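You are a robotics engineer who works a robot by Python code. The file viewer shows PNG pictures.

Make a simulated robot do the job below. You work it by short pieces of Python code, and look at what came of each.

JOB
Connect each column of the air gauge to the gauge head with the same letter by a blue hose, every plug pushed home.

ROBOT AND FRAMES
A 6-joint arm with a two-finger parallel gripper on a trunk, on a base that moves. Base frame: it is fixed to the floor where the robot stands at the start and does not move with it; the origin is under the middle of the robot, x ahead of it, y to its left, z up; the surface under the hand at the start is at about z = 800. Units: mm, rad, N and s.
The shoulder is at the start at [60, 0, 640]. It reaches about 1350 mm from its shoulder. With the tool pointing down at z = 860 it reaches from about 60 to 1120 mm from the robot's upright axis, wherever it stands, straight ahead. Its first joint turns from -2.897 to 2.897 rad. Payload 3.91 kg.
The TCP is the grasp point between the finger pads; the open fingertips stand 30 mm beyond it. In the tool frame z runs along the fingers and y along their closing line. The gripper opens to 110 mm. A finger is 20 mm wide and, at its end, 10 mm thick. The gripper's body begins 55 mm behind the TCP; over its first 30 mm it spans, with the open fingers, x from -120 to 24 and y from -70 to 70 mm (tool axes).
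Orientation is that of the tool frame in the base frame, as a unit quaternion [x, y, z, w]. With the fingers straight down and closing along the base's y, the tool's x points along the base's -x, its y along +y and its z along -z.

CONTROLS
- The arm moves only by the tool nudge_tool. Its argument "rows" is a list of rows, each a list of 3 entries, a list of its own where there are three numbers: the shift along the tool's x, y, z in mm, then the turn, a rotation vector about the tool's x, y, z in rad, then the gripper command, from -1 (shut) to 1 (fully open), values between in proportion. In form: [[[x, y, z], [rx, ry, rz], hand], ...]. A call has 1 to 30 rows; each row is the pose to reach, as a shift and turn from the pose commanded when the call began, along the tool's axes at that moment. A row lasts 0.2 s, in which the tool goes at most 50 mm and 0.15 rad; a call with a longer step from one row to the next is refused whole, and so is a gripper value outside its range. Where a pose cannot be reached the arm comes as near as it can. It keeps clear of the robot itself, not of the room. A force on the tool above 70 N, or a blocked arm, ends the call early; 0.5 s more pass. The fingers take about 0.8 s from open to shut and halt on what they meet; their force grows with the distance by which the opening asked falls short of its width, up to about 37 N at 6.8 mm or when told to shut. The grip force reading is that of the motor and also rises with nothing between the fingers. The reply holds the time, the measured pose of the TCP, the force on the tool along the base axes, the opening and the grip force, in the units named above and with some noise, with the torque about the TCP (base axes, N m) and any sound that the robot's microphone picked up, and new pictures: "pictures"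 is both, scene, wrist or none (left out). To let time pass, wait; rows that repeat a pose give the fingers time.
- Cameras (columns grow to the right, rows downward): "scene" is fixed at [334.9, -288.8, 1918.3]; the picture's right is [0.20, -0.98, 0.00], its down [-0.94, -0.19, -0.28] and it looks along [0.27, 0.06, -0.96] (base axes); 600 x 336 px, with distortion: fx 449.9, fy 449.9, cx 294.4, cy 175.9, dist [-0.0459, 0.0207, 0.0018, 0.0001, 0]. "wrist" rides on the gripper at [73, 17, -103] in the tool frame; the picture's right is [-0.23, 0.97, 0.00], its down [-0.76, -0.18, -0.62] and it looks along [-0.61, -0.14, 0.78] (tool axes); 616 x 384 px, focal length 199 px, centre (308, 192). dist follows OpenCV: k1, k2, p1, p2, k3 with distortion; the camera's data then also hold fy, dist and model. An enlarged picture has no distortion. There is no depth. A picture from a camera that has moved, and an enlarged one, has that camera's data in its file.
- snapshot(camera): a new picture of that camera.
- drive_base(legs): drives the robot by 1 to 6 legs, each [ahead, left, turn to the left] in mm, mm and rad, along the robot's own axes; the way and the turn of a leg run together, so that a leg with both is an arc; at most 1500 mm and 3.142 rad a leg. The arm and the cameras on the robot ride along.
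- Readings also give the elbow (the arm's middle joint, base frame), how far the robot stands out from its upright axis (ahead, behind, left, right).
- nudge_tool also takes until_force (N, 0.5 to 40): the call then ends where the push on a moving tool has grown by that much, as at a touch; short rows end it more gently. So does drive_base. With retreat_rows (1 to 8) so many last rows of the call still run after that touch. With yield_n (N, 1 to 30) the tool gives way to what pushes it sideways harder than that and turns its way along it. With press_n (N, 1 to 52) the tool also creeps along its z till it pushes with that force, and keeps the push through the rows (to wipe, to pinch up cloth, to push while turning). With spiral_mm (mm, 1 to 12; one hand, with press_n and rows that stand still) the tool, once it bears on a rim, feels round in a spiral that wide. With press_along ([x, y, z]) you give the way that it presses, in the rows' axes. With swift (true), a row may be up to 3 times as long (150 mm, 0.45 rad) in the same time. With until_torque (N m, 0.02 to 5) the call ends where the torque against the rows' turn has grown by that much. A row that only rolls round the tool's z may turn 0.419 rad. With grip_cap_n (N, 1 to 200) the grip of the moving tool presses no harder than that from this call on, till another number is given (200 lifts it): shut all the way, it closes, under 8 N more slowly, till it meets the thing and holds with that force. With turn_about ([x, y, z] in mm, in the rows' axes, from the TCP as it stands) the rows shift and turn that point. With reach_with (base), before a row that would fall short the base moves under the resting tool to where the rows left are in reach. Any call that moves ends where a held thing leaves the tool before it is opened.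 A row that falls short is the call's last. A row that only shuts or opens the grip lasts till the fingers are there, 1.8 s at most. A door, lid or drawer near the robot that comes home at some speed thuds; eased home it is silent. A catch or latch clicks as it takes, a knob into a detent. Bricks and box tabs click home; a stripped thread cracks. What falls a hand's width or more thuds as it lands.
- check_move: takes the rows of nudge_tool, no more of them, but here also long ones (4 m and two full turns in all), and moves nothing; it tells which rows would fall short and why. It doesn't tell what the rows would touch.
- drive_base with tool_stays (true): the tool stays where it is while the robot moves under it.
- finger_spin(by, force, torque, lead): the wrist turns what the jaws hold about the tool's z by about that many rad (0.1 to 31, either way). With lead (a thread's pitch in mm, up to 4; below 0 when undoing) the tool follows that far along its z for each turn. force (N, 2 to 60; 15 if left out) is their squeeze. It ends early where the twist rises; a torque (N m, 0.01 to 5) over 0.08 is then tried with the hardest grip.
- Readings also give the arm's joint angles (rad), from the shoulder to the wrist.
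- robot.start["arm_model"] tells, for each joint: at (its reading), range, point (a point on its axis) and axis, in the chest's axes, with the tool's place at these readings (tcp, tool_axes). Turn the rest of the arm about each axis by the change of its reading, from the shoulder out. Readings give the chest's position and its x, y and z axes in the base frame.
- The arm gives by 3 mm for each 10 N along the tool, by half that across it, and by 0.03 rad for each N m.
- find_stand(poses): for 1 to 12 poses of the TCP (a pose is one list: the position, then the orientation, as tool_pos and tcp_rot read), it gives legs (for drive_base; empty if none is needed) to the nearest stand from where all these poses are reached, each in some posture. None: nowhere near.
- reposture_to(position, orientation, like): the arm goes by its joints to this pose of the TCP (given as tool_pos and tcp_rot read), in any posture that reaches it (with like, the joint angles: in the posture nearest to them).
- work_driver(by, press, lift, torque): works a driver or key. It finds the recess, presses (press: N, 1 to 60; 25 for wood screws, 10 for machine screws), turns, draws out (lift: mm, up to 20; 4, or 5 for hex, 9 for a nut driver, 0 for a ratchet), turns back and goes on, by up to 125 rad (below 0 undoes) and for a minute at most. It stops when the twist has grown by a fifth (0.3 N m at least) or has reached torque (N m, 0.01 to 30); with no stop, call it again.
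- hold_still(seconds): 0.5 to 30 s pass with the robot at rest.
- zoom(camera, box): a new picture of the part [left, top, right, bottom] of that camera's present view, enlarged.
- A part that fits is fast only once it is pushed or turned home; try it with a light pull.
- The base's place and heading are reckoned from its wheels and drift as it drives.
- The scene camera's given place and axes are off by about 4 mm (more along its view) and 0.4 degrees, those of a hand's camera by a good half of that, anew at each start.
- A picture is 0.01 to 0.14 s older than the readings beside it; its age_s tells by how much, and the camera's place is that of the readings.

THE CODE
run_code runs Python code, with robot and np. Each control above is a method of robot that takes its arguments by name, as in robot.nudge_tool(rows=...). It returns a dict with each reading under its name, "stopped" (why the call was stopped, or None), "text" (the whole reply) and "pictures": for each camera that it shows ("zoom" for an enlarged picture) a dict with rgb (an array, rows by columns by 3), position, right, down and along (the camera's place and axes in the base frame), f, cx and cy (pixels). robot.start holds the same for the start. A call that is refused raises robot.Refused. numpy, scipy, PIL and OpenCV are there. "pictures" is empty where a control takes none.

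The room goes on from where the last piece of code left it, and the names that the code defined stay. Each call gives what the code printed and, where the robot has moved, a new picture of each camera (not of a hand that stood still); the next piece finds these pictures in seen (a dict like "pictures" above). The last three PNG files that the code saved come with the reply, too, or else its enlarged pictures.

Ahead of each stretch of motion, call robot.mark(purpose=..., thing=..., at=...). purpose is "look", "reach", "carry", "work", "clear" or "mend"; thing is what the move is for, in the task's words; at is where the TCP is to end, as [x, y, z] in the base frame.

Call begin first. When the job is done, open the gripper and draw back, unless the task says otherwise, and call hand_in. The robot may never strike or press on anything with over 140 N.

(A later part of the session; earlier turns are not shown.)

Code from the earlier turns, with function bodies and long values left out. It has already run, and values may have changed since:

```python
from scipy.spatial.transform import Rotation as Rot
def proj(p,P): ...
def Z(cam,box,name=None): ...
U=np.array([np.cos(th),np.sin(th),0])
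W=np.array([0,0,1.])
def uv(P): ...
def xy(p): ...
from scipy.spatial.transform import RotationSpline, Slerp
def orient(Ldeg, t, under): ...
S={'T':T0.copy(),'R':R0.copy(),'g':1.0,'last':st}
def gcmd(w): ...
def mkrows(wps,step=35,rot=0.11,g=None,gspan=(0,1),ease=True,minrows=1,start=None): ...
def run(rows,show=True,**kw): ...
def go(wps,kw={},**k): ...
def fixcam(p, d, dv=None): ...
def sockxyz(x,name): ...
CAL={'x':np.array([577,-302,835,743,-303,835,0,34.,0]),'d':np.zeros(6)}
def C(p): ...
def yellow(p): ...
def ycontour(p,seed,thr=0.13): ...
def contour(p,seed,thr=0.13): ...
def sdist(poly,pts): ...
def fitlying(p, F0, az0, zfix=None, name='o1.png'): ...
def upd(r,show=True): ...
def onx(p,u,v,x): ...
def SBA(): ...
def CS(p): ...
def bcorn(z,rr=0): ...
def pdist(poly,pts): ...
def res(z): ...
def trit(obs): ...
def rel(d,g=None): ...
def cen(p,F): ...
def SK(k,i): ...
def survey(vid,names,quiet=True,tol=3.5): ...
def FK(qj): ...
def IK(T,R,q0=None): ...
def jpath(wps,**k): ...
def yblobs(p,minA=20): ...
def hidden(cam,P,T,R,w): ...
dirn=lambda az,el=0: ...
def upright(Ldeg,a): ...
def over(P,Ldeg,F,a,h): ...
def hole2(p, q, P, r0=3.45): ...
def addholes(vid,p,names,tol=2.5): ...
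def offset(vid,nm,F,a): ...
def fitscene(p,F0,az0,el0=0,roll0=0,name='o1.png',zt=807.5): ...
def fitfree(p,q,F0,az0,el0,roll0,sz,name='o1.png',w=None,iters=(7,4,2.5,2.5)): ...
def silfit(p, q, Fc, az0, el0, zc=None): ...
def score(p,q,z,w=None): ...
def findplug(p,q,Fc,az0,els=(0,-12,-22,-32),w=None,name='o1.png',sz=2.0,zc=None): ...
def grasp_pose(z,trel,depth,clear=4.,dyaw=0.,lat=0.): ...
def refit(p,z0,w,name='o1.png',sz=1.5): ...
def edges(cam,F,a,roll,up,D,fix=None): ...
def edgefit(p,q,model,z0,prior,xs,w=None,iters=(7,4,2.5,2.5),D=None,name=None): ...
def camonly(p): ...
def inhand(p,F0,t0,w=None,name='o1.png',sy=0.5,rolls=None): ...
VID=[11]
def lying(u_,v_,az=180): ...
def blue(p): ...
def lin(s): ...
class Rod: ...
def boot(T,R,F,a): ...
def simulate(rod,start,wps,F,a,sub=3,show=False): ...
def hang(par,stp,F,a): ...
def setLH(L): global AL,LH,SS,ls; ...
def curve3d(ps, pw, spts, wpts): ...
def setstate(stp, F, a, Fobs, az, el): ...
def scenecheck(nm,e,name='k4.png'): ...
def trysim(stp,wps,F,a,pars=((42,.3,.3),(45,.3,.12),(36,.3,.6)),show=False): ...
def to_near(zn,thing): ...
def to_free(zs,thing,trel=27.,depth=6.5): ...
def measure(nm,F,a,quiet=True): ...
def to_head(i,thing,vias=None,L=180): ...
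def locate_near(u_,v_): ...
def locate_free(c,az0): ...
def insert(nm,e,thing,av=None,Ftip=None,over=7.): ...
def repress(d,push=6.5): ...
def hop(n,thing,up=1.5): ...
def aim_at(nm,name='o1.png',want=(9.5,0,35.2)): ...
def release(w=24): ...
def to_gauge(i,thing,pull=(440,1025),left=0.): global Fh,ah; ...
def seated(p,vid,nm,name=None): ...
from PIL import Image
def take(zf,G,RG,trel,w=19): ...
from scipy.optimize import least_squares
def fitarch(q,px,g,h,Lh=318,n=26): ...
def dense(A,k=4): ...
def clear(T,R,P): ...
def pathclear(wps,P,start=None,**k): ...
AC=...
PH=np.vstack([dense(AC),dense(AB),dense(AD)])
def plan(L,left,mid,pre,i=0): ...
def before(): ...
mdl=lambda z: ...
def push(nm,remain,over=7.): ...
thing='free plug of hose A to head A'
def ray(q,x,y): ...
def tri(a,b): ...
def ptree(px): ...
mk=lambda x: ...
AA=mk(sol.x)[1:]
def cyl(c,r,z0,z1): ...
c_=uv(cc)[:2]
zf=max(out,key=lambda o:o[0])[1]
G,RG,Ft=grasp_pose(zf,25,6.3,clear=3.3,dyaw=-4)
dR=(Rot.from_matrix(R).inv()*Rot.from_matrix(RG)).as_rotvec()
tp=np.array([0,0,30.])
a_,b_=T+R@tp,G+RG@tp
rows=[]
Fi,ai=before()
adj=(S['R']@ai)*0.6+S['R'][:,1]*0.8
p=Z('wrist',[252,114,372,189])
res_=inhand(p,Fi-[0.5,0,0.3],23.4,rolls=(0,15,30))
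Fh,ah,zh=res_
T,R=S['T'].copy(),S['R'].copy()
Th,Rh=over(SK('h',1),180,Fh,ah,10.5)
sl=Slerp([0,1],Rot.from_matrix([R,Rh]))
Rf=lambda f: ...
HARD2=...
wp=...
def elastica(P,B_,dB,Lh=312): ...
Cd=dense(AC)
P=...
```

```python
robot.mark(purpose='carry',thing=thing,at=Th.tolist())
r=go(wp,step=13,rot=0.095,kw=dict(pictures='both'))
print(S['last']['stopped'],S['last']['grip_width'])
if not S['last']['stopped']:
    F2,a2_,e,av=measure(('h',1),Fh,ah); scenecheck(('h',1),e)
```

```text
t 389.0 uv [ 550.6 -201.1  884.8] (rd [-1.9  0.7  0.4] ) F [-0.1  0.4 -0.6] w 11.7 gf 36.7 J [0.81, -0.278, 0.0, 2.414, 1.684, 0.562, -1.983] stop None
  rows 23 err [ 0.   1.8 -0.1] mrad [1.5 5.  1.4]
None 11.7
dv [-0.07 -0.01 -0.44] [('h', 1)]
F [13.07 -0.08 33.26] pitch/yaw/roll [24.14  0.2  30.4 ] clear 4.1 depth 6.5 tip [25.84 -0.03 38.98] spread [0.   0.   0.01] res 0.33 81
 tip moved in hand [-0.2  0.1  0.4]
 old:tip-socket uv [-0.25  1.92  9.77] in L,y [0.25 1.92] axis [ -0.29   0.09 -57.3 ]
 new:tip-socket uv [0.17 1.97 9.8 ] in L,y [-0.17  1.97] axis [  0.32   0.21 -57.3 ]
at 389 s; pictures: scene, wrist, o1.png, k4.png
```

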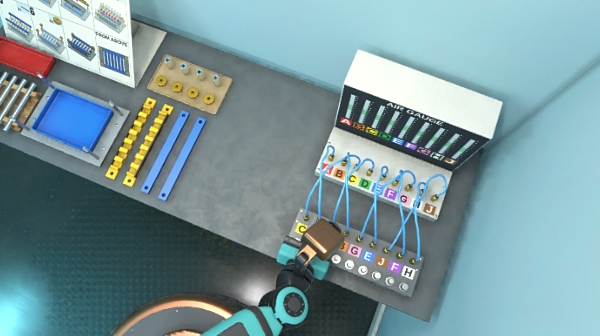

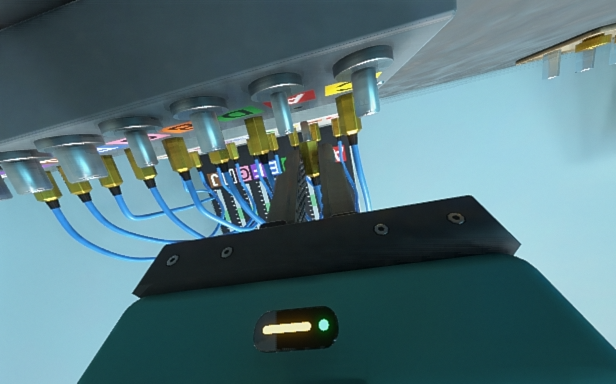

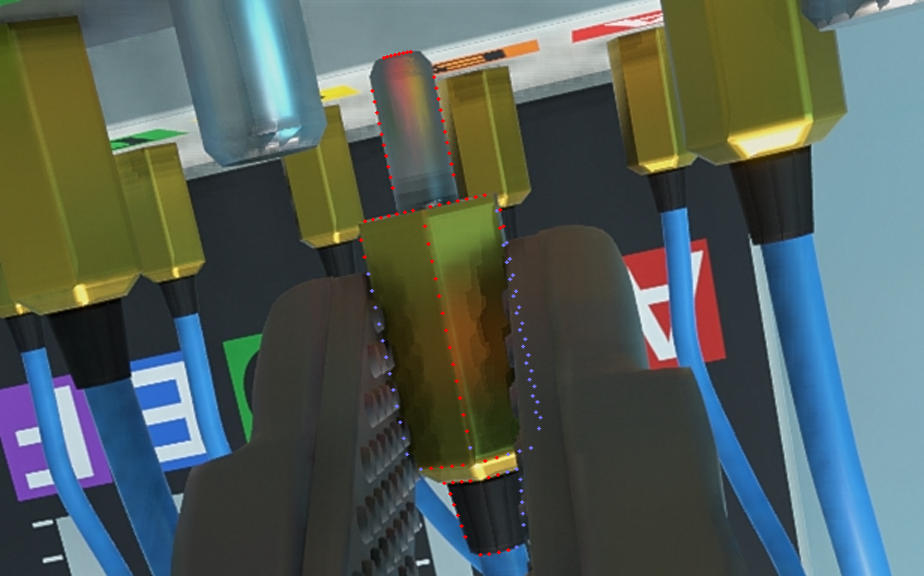

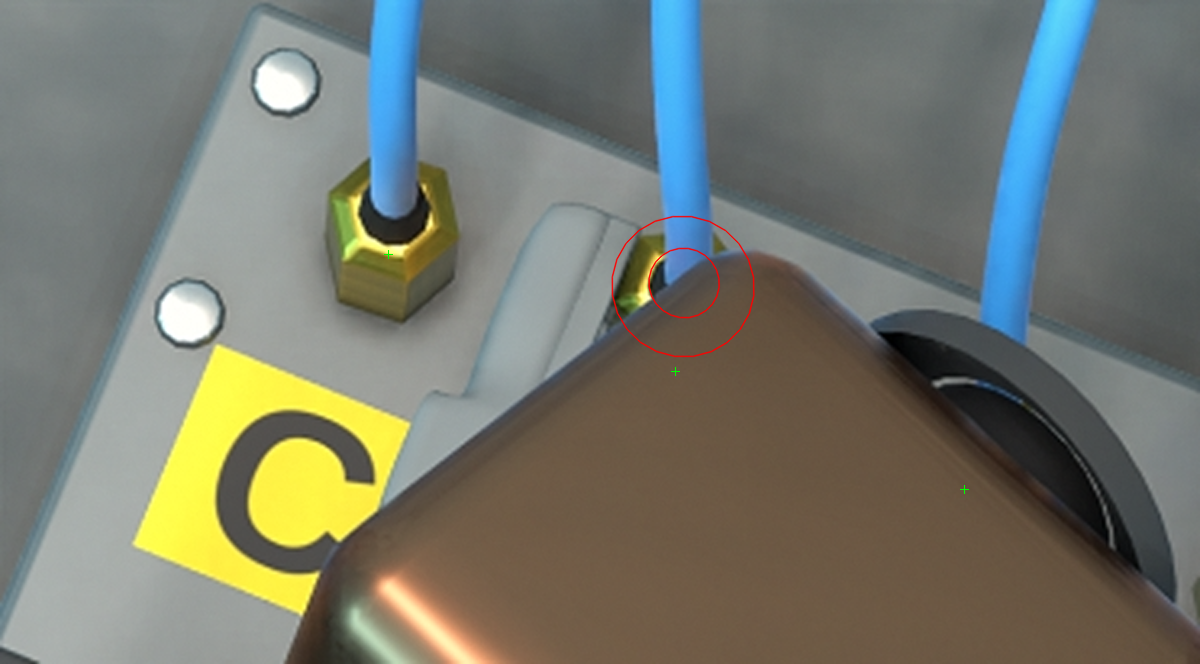

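```python
vid=VID[0]-1; q=C(S['w']); tiles=[]
for nm in [('h',i) for i in (0,2,3,4,5,6,7,8)]+[('g',i) for i in range(9)]:
    c=proj(q,sockxyz(CAL['x'],nm)+W*12); h=32 if nm[0]=='h' else 20
    x0=np.clip(c[0]-1.6*h,0,616-3.2*h)
    p=Z('wrist',[x0,c[1]-h,x0+3.2*h,c[1]+h])
    try:
        seated(p,vid,nm,name='t.png'); im=Image.open('t.png'); cx=proj(fixcam(p,CAL['d'],CAL['dv'].get(vid)),sockxyz(CAL['x'],nm)+W*12)[0]*1.5
        tiles.append(im.crop((int(cx-170),0,int(cx+170),576)).resize((255,432)))
    except Exception as ex: print(nm,ex)
for nme,tl in (('c1.png',tiles[:8]),('c2.png',tiles[8:])):
    M=Image.new('RGB',(255*5,432*2))
    for k,t_ in enumerate(tl): M.paste(t_,(255*(k%5),432*(k//5)))
    M.save(nme)
```

```text
('h', 0) face above plate -0.27 (score 0.66) | next 1.70 (0.41)
('h', 2) face above plate -0.23 (score 0.79) | next 1.77 (0.49)
('h', 3) face above plate -0.24 (score 0.53) | next 1.77 (0.41)
('h', 4) face above plate -0.12 (score 0.76) | next 1.88 (0.46)
('h', 5) face above plate -0.22 (score 0.57) | next 1.85 (0.38)
('h', 6) face above plate -0.26 (score 0.58) | next 1.69 (0.52)
('h', 7) face above plate -0.14 (score 0.49) | next 1.93 (0.34)
('h', 8) face above plate -0.10 (score 0.56) | next 1.85 (0.38)
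('g', 0) face above plate -0.27 (score 0.73) | next 0.82 (0.42)
('g', 1) face above plate -0.03 (score 0.63) | next 0.73 (0.50)
('g', 2) face above plate -0.17 (score 0.48) | next 1.84 (0.41)
('g', 3) face above plate -0.23 (score 0.79) | next 1.57 (0.51)
('g', 4) face above plate -0.05 (score 0.47) | next 2.06 (0.35)
('g', 5) face above plate -0.07 (score 0.77) | next 1.67 (0.45)
('g', 6) face above plate 1.37 (score 0.45) | next -0.02 (0.41)
('g', 7) face above plate -0.19 (score 0.73) | next 1.75 (0.45)
('g', 8) face above plate 1.45 (score 0.31) | next 0.47 (0.28)
at 389 s; pictures: t.png, c1.png, c2.png
```

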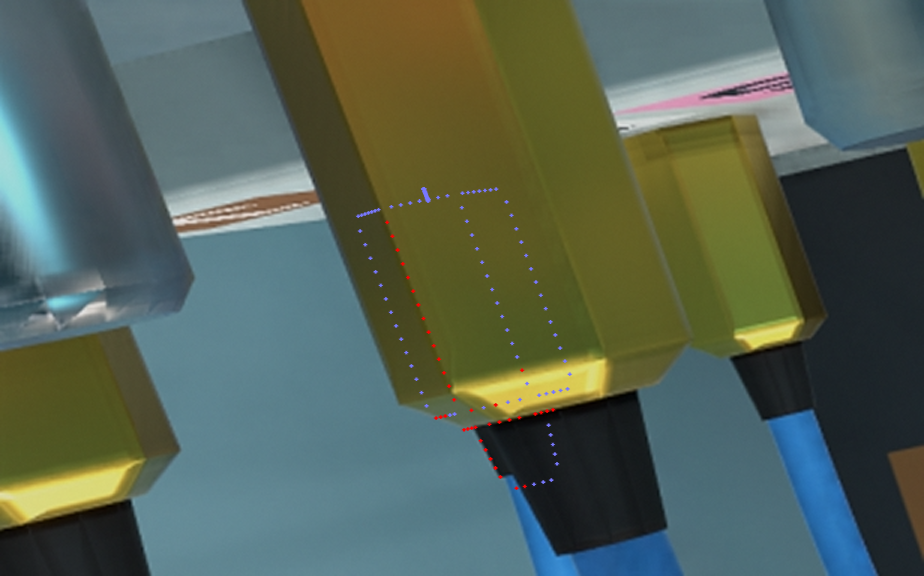

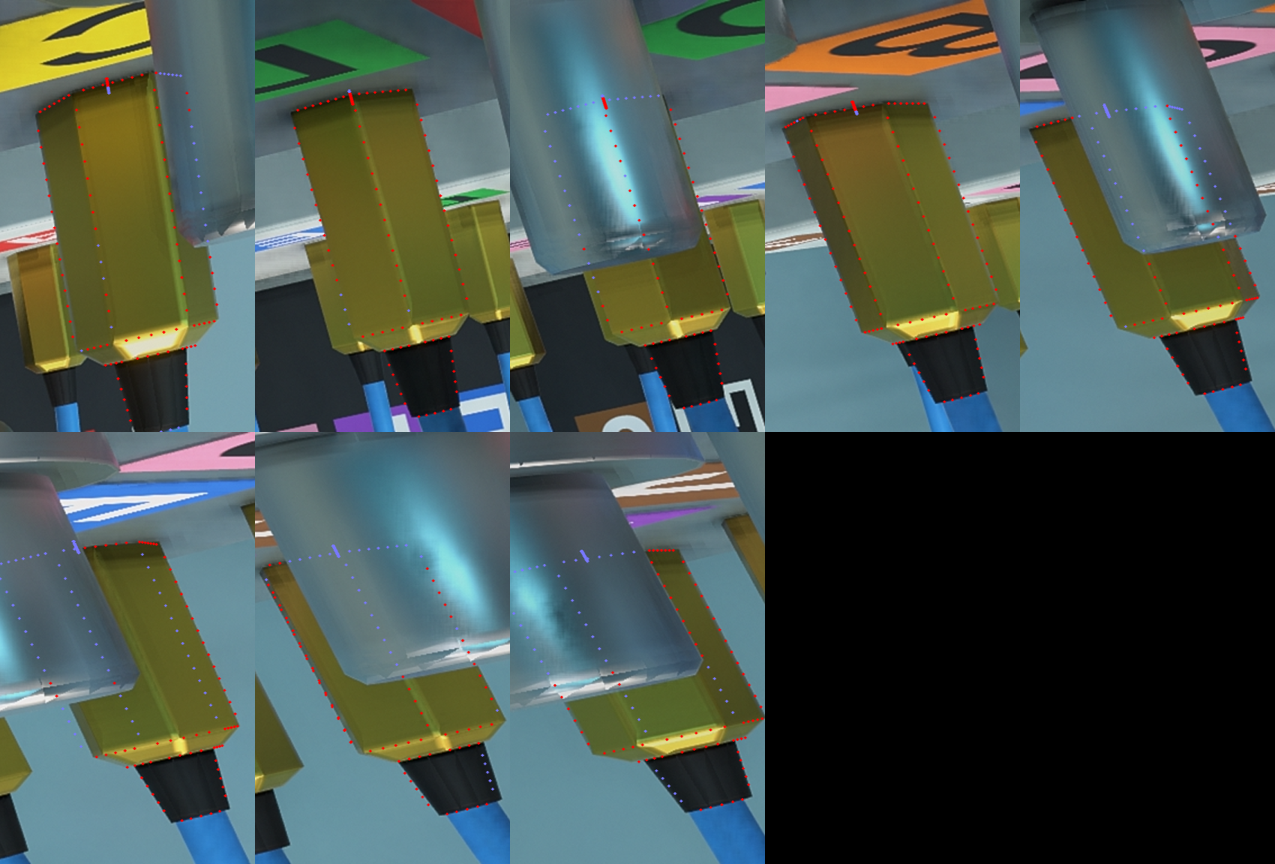

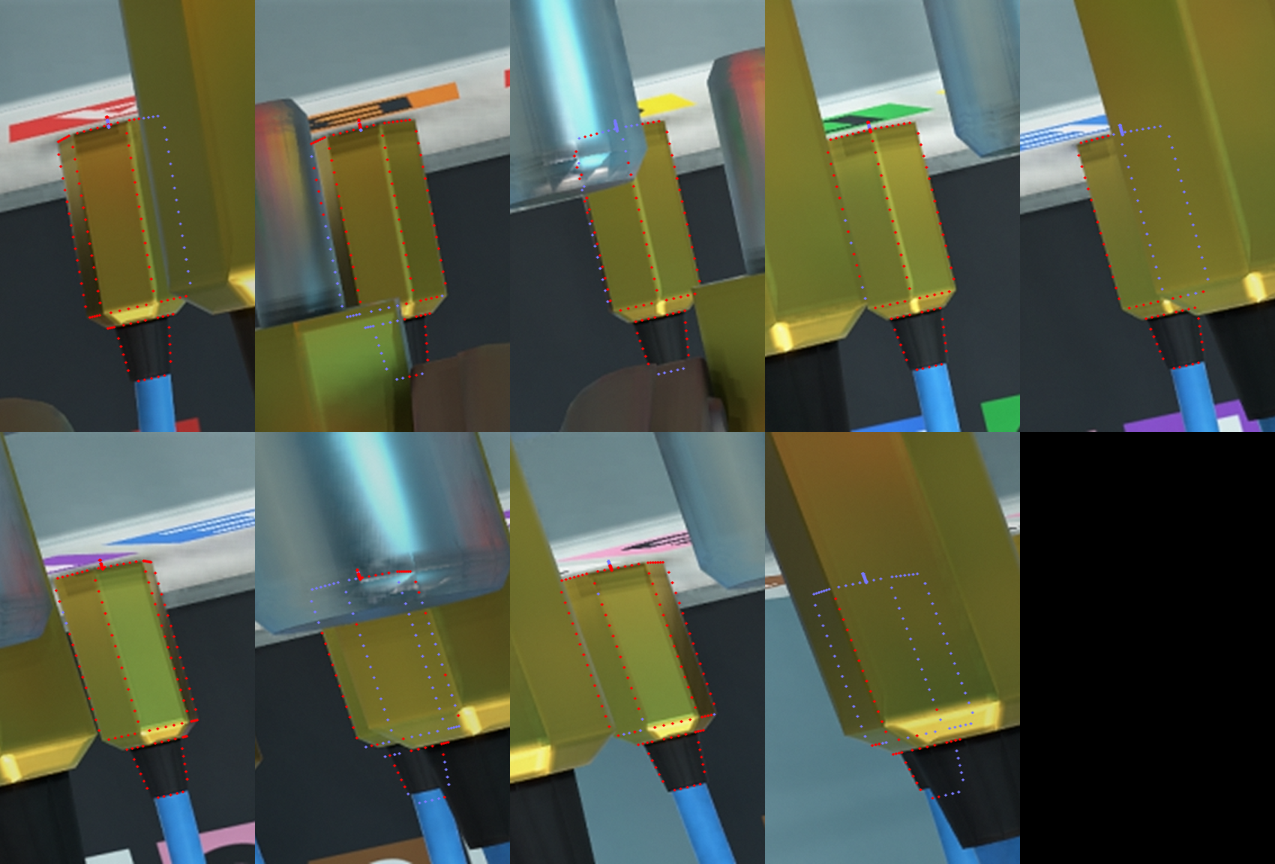

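```python
ok=insert(('h',1),e-0.4*U,thing,av,F2+14*a2_); print(ok)
```

```text
t 390.4 uv [ 550.7 -204.2  869.9] (rd [-1.4  1.6 -0.6] ) F [ 2.3 -3.   3.5] w 11.7 gf 36.9 J [0.812, -0.26, 0.0, 2.433, 1.749, 0.569, -2.058] stop None
 entered by 5.1
t 391.6 uv [ 550.5 -203.6  860.5] (rd [-1.6  1.1  0. ] ) F [-1.   0.7 13.3] w 11.7 gf 36.8 J [0.815, -0.246, 0.0, 2.447, 1.796, 0.583, -2.114] stop None
 left -0.5 snap True ['heard: snap']
t 392.3 uv [ 551.9 -203.2  860.2] (rd [-2.7  0.6  0.6] ) F [-0.4  1.1 -1.2] w 11.7 gf 37.6 J [0.815, -0.248, 0.0, 2.442, 1.77, 0.578, -2.087] stop None
 pull 1.2 N, rose -0.3 []
True
at 392 s; pictures: scene, wrist
```

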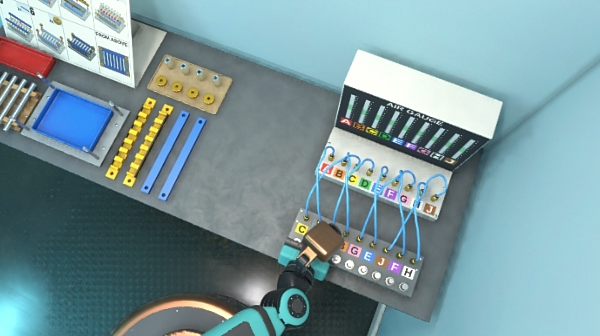

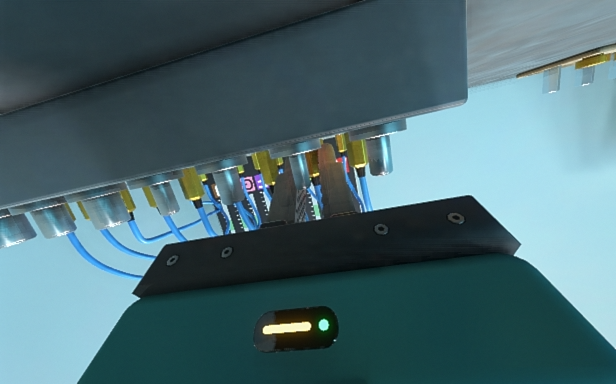

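```python
T,R=S['T'].copy(),S['R'].copy()
Tend=xy([452,-195,948]); Rend=orient(183,52,True)
wp=[(T-R[:,2]*34+W*9,R),(Tend,Rend)]
o=jpath(wp,step=25,rot=0.1); c=robot.check_move(rows=mkrows(wp,step=25,rot=0.1))['text']; print(c); assert 'every row' in c
robot.mark(purpose='clear',thing='seated plug of hose A',at=Tend.tolist())
Fz=S['last']['wrist_force'][2]; r=run([rel(W*min(0,Fz/2.2),gcmd(21))],show=False)
T,R=S['T'].copy(),S['R'].copy(); wp[0]=(T-R[:,2]*34+W*9,R)
r=go(wp,step=25,rot=0.1,g=1.0,gspan=(0.55,1),kw=dict(pictures='both'))
print([l for l in r['text'].split('\n') if 'heard' in l])
p=Z('scene',[280,135,460,300],'k4.png'); im=Image.open('k4.png'); im.resize((1200,664),Image.LANCZOS).save('k4.png')
```

```text
n 7 min [ 0.82 -0.46  2.33  0.92  0.58 -2.06] max [ 0.94 -0.26  2.44  1.75  0.78 -1.32] maxstep [0.03 0.05 0.04 0.21 0.06 0.19]
every row is in reach
t 394.9 uv [ 454.7 -192.9  946.7] (rd [-3.3 -0.2 -0.5] ) F [-0.5  0.5  1.1] w 109.9 gf 0.0 J [0.941, -0.461, 0.0, 2.33, 0.927, 0.784, -1.318] stop None
  rows 7 err [ 2.7  2.1 -1.3] mrad [ 0.5 -3.3 -2.2]
[]
at 395 s; pictures: scene, wrist, k4.png
```

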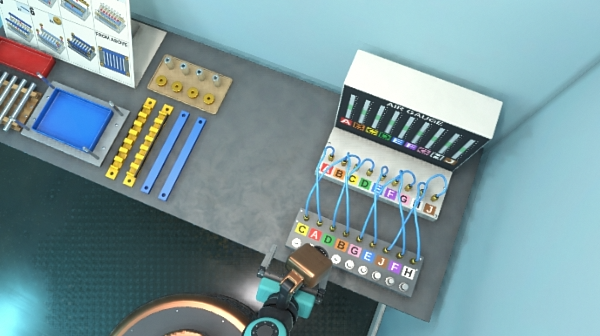

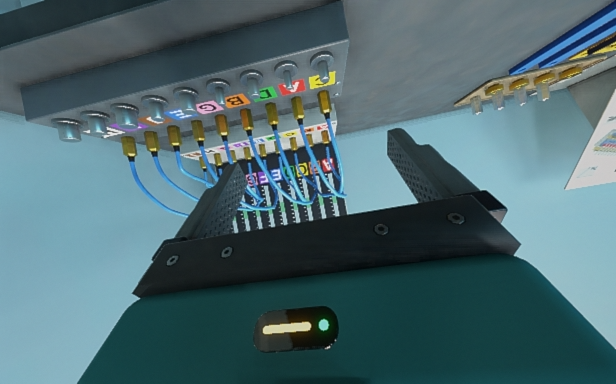

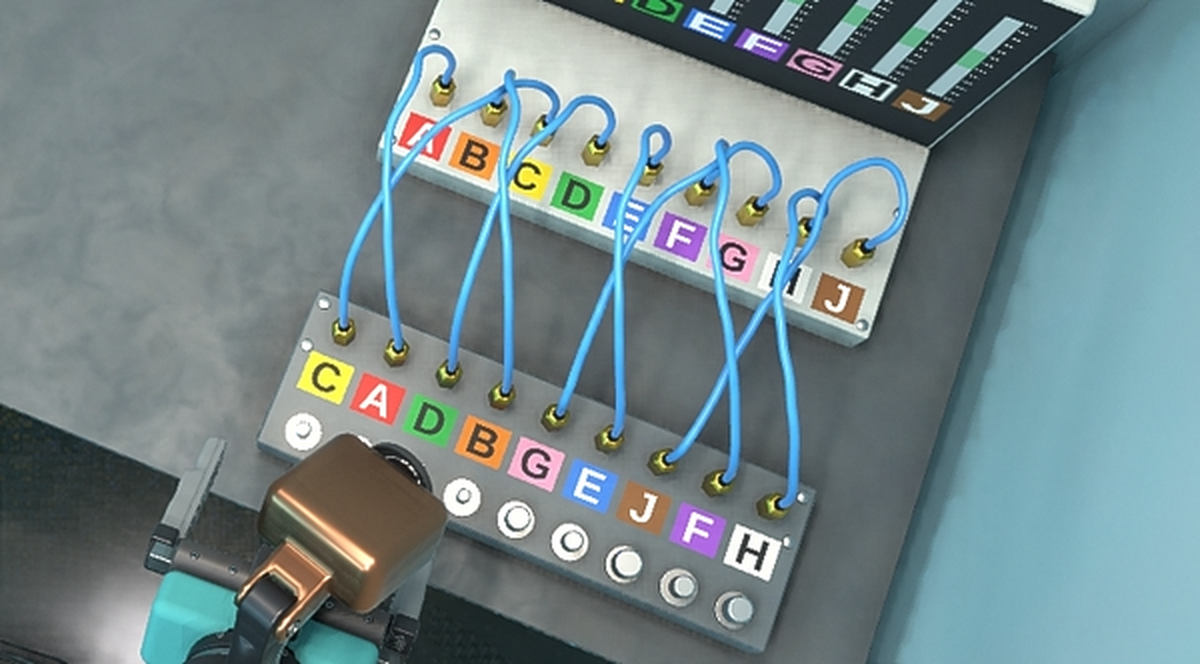

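```python
q=C(S['w']); tiles=[]
for nm in [('h',i) for i in range(9)]+[('g',i) for i in range(9)]:
    c=proj(q,sockxyz(CAL['x'],nm)+W*12); h=24 if nm[0]=='h' else 16
    p=Z('wrist',[c[0]-1.6*h,c[1]-h,c[0]+1.6*h,c[1]+h])
    try:
        seated(p,-1,nm,name='t.png'); im=Image.open('t.png'); cx=proj(fixcam(p,CAL['d'],None),sockxyz(CAL['x'],nm)+W*12)[0]*1.5
        tiles.append(im.crop((int(cx-170),0,int(cx+170),576)).resize((255,432)))
    except Exception as ex: print(nm,ex)
for nme,tl in (('c1.png',tiles[:9]),('c2.png',tiles[9:])):
    M=Image.new('RGB',(255*5,432*2))
    for k,t_ in enumerate(tl): M.paste(t_,(255*(k%5),432*(k//5)))
    M.save(nme)
p=Z('wrist',[110,70,350,220]); Image.fromarray(p['rgb'][::-1,::-1]).resize((1232,768),Image.LANCZOS).save('c3.png')
```

```text
('h', 0) face above plate 0.49 (score 0.64) | next 1.59 (0.36)
('h', 1) face above plate 0.05 (score 0.63) | next 0.77 (0.47)
('h', 2) face above plate -0.10 (score 0.51) | next 1.34 (0.31)
('h', 3) face above plate -0.18 (score 0.49) | next 0.97 (0.34)
('h', 4) face above plate -0.31 (score 0.52) | next 0.40 (0.44)
('h', 5) face above plate -0.28 (score 0.47) | next 2.17 (0.30)
('h', 6) face above plate -0.69 (score 0.52) | next 1.84 (0.33)
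('h', 7) face above plate -0.45 (score 0.51) | next 1.34 (0.33)
('h', 8) face above plate -0.56 (score 0.58) | next 1.81 (0.42)
('g', 0) face above plate -0.09 (score 0.79) | next 2.76 (0.43)
('g', 1) face above plate -0.07 (score 0.58) | next 1.40 (0.33)
('g', 2) face above plate -0.00 (score 0.75) | next 2.52 (0.49)
('g', 3) face above plate -0.33 (score 0.52) | next 2.57 (0.38)
('g', 4) face above plate -0.23 (score 0.74) | next 2.53 (0.50)
('g', 5) face above plate 0.06 (score 0.65) | next 2.57 (0.46)
('g', 6) face above plate -0.32 (score 0.53) | next 2.21 (0.42)
('g', 7) face above plate -0.53 (score 0.65) | next 1.84 (0.43)
('g', 8) face above plate -0.48 (score 0.64) | next 2.50 (0.31)
at 395 s; pictures: c1.png, c2.png, c3.png
```

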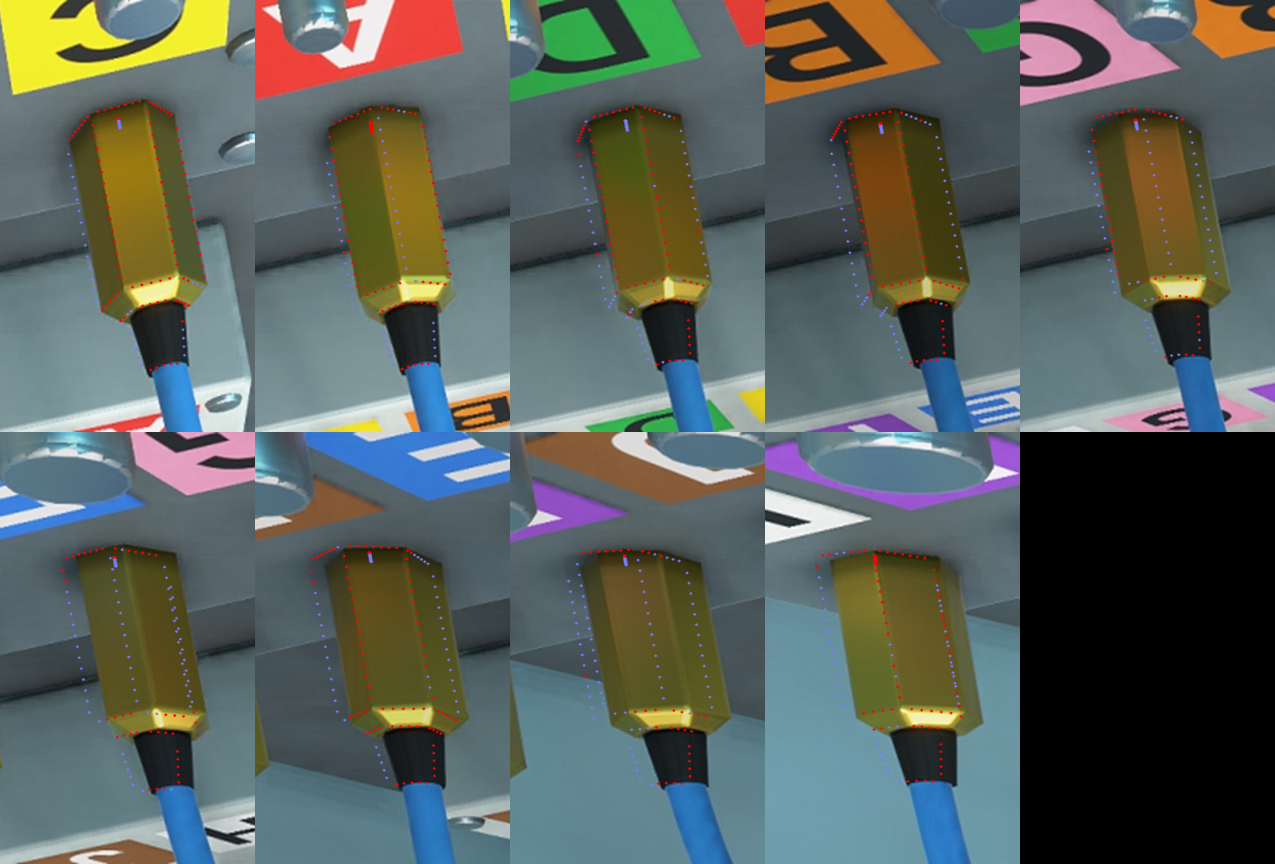

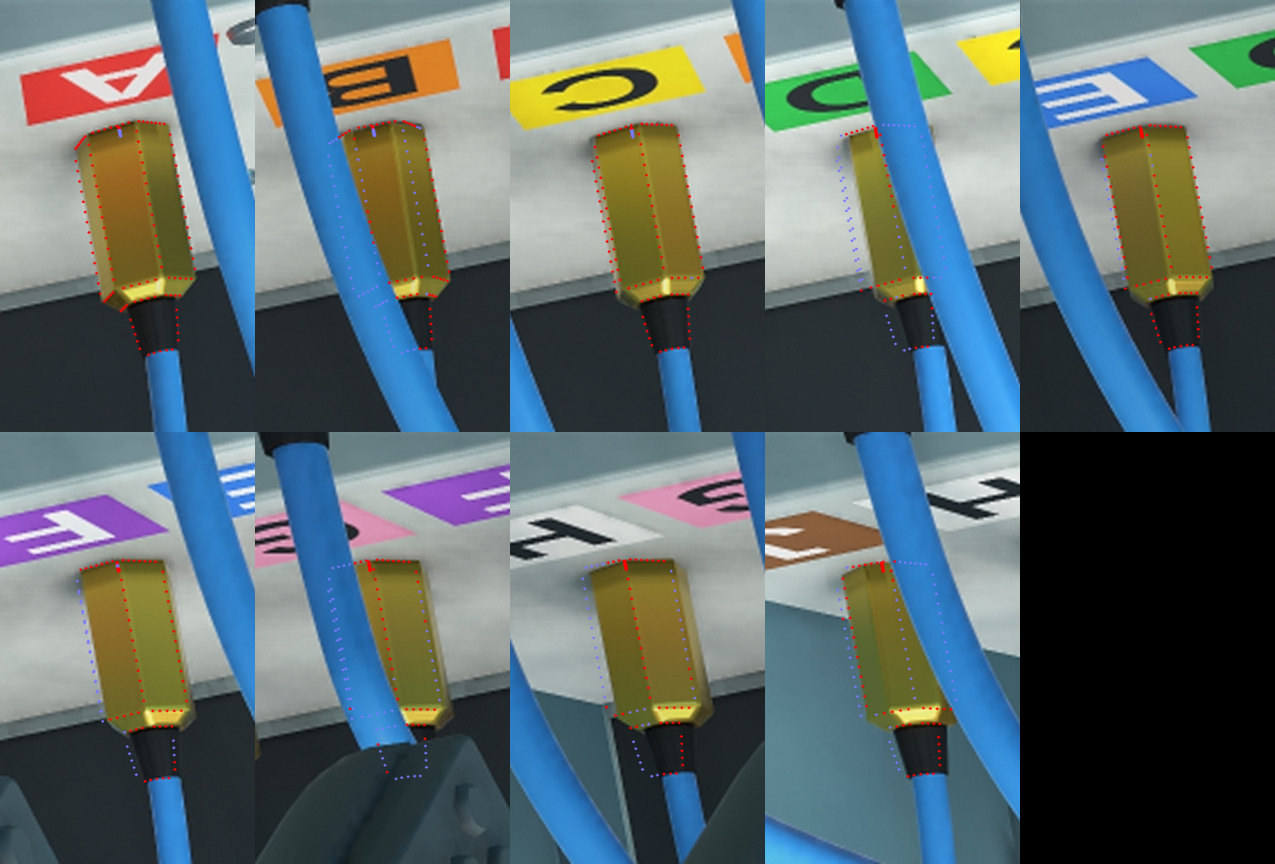

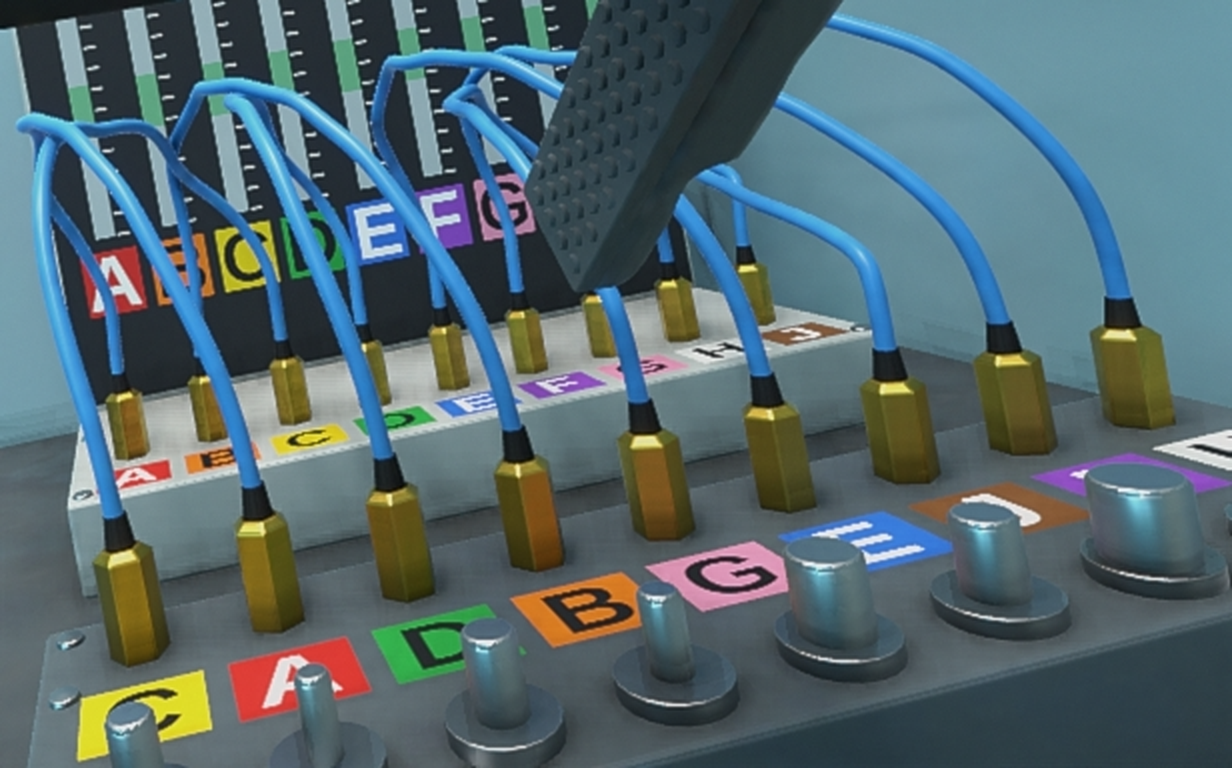

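```python
best=[]
pz={}
for nm in [('h',i) for i in range(9)]:
    c=proj(q,sockxyz(CAL['x'],nm)+W*12); h=24
    pz[nm]=Z('wrist',[c[0]-1.6*h,c[1]-h,c[0]+1.6*h,c[1]+h])
CAL['dv'][-2]=np.r_[xy([-2.5,-0.8,0]),0,0,0]
for nm in pz: seated(pz[nm],-2,nm,name='c1.png' if nm==('h',0) else 'c2.png' if nm==('h',1) else None)
del CAL['dv'][-2]
now=robot.snapshot(camera='scene')['pictures']['scene']['rgb']; st=robot.start['pictures']['scene']['rgb']
Image.fromarray(np.vstack([st,now])).resize((1200,1344),Image.LANCZOS).save('s.png')
```

```text
('h', 0) face above plate -0.53 (score 0.67) | next 0.87 (0.43)
('h', 1) face above plate -0.60 (score 0.74) | next 2.43 (0.44)
('h', 2) face above plate -0.82 (score 0.63) | next 0.71 (0.40)
('h', 3) face above plate -0.85 (score 0.79) | next 0.20 (0.45)
('h', 4) face above plate -0.73 (score 0.69) | next 0.60 (0.43)
('h', 5) face above plate -0.98 (score 0.70) | next 0.19 (0.45)
('h', 6) face above plate -1.18 (score 0.66) | next 0.94 (0.39)
('h', 7) face above plate -0.54 (score 0.71) | next 1.07 (0.40)
('h', 8) face above plate -0.83 (score 0.71) | next 1.12 (0.43)
at 395 s; pictures: c1.png, c2.png, s.png
```

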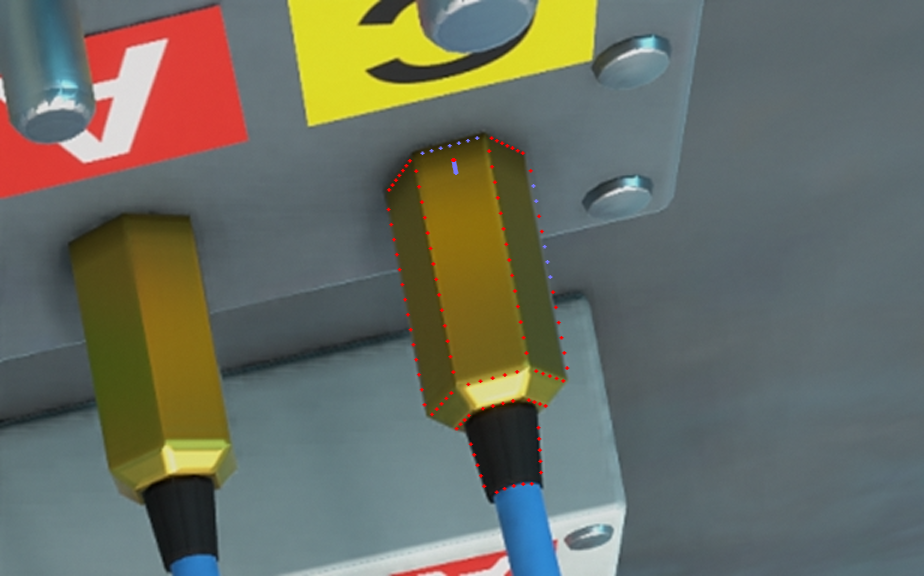

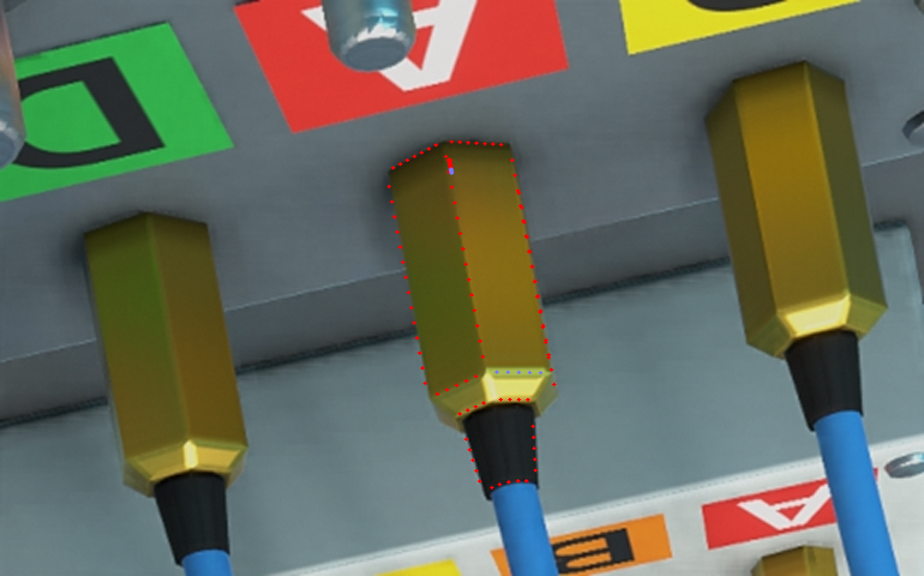

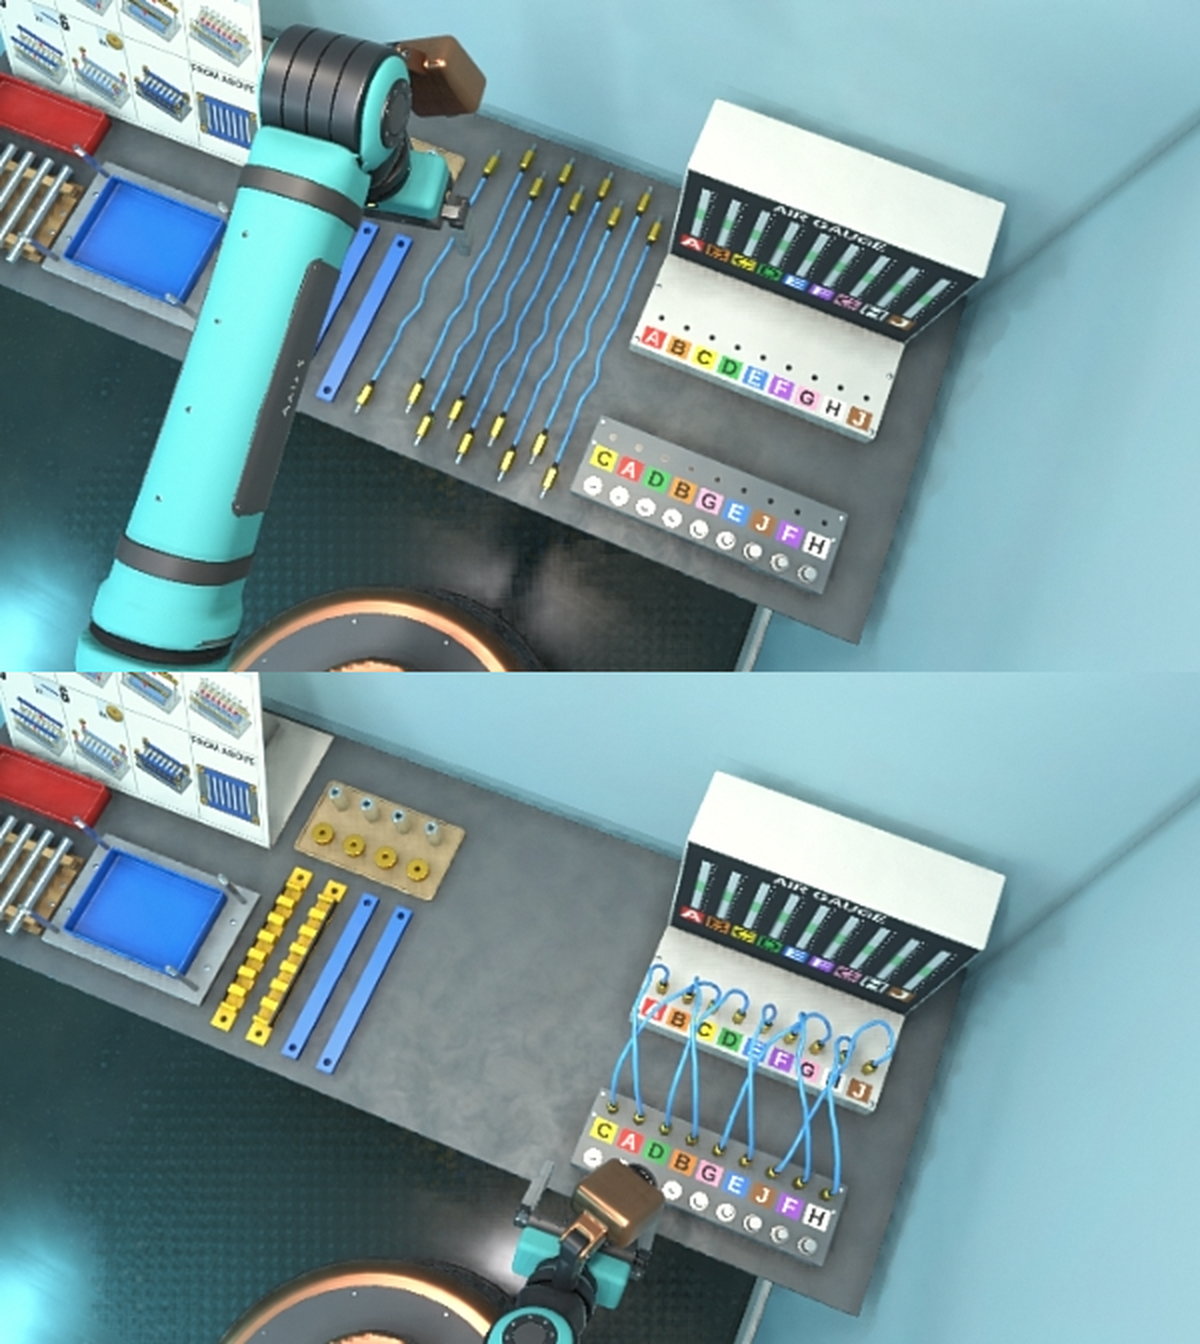

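Request:
hand_in()

```text
Handed in.
```

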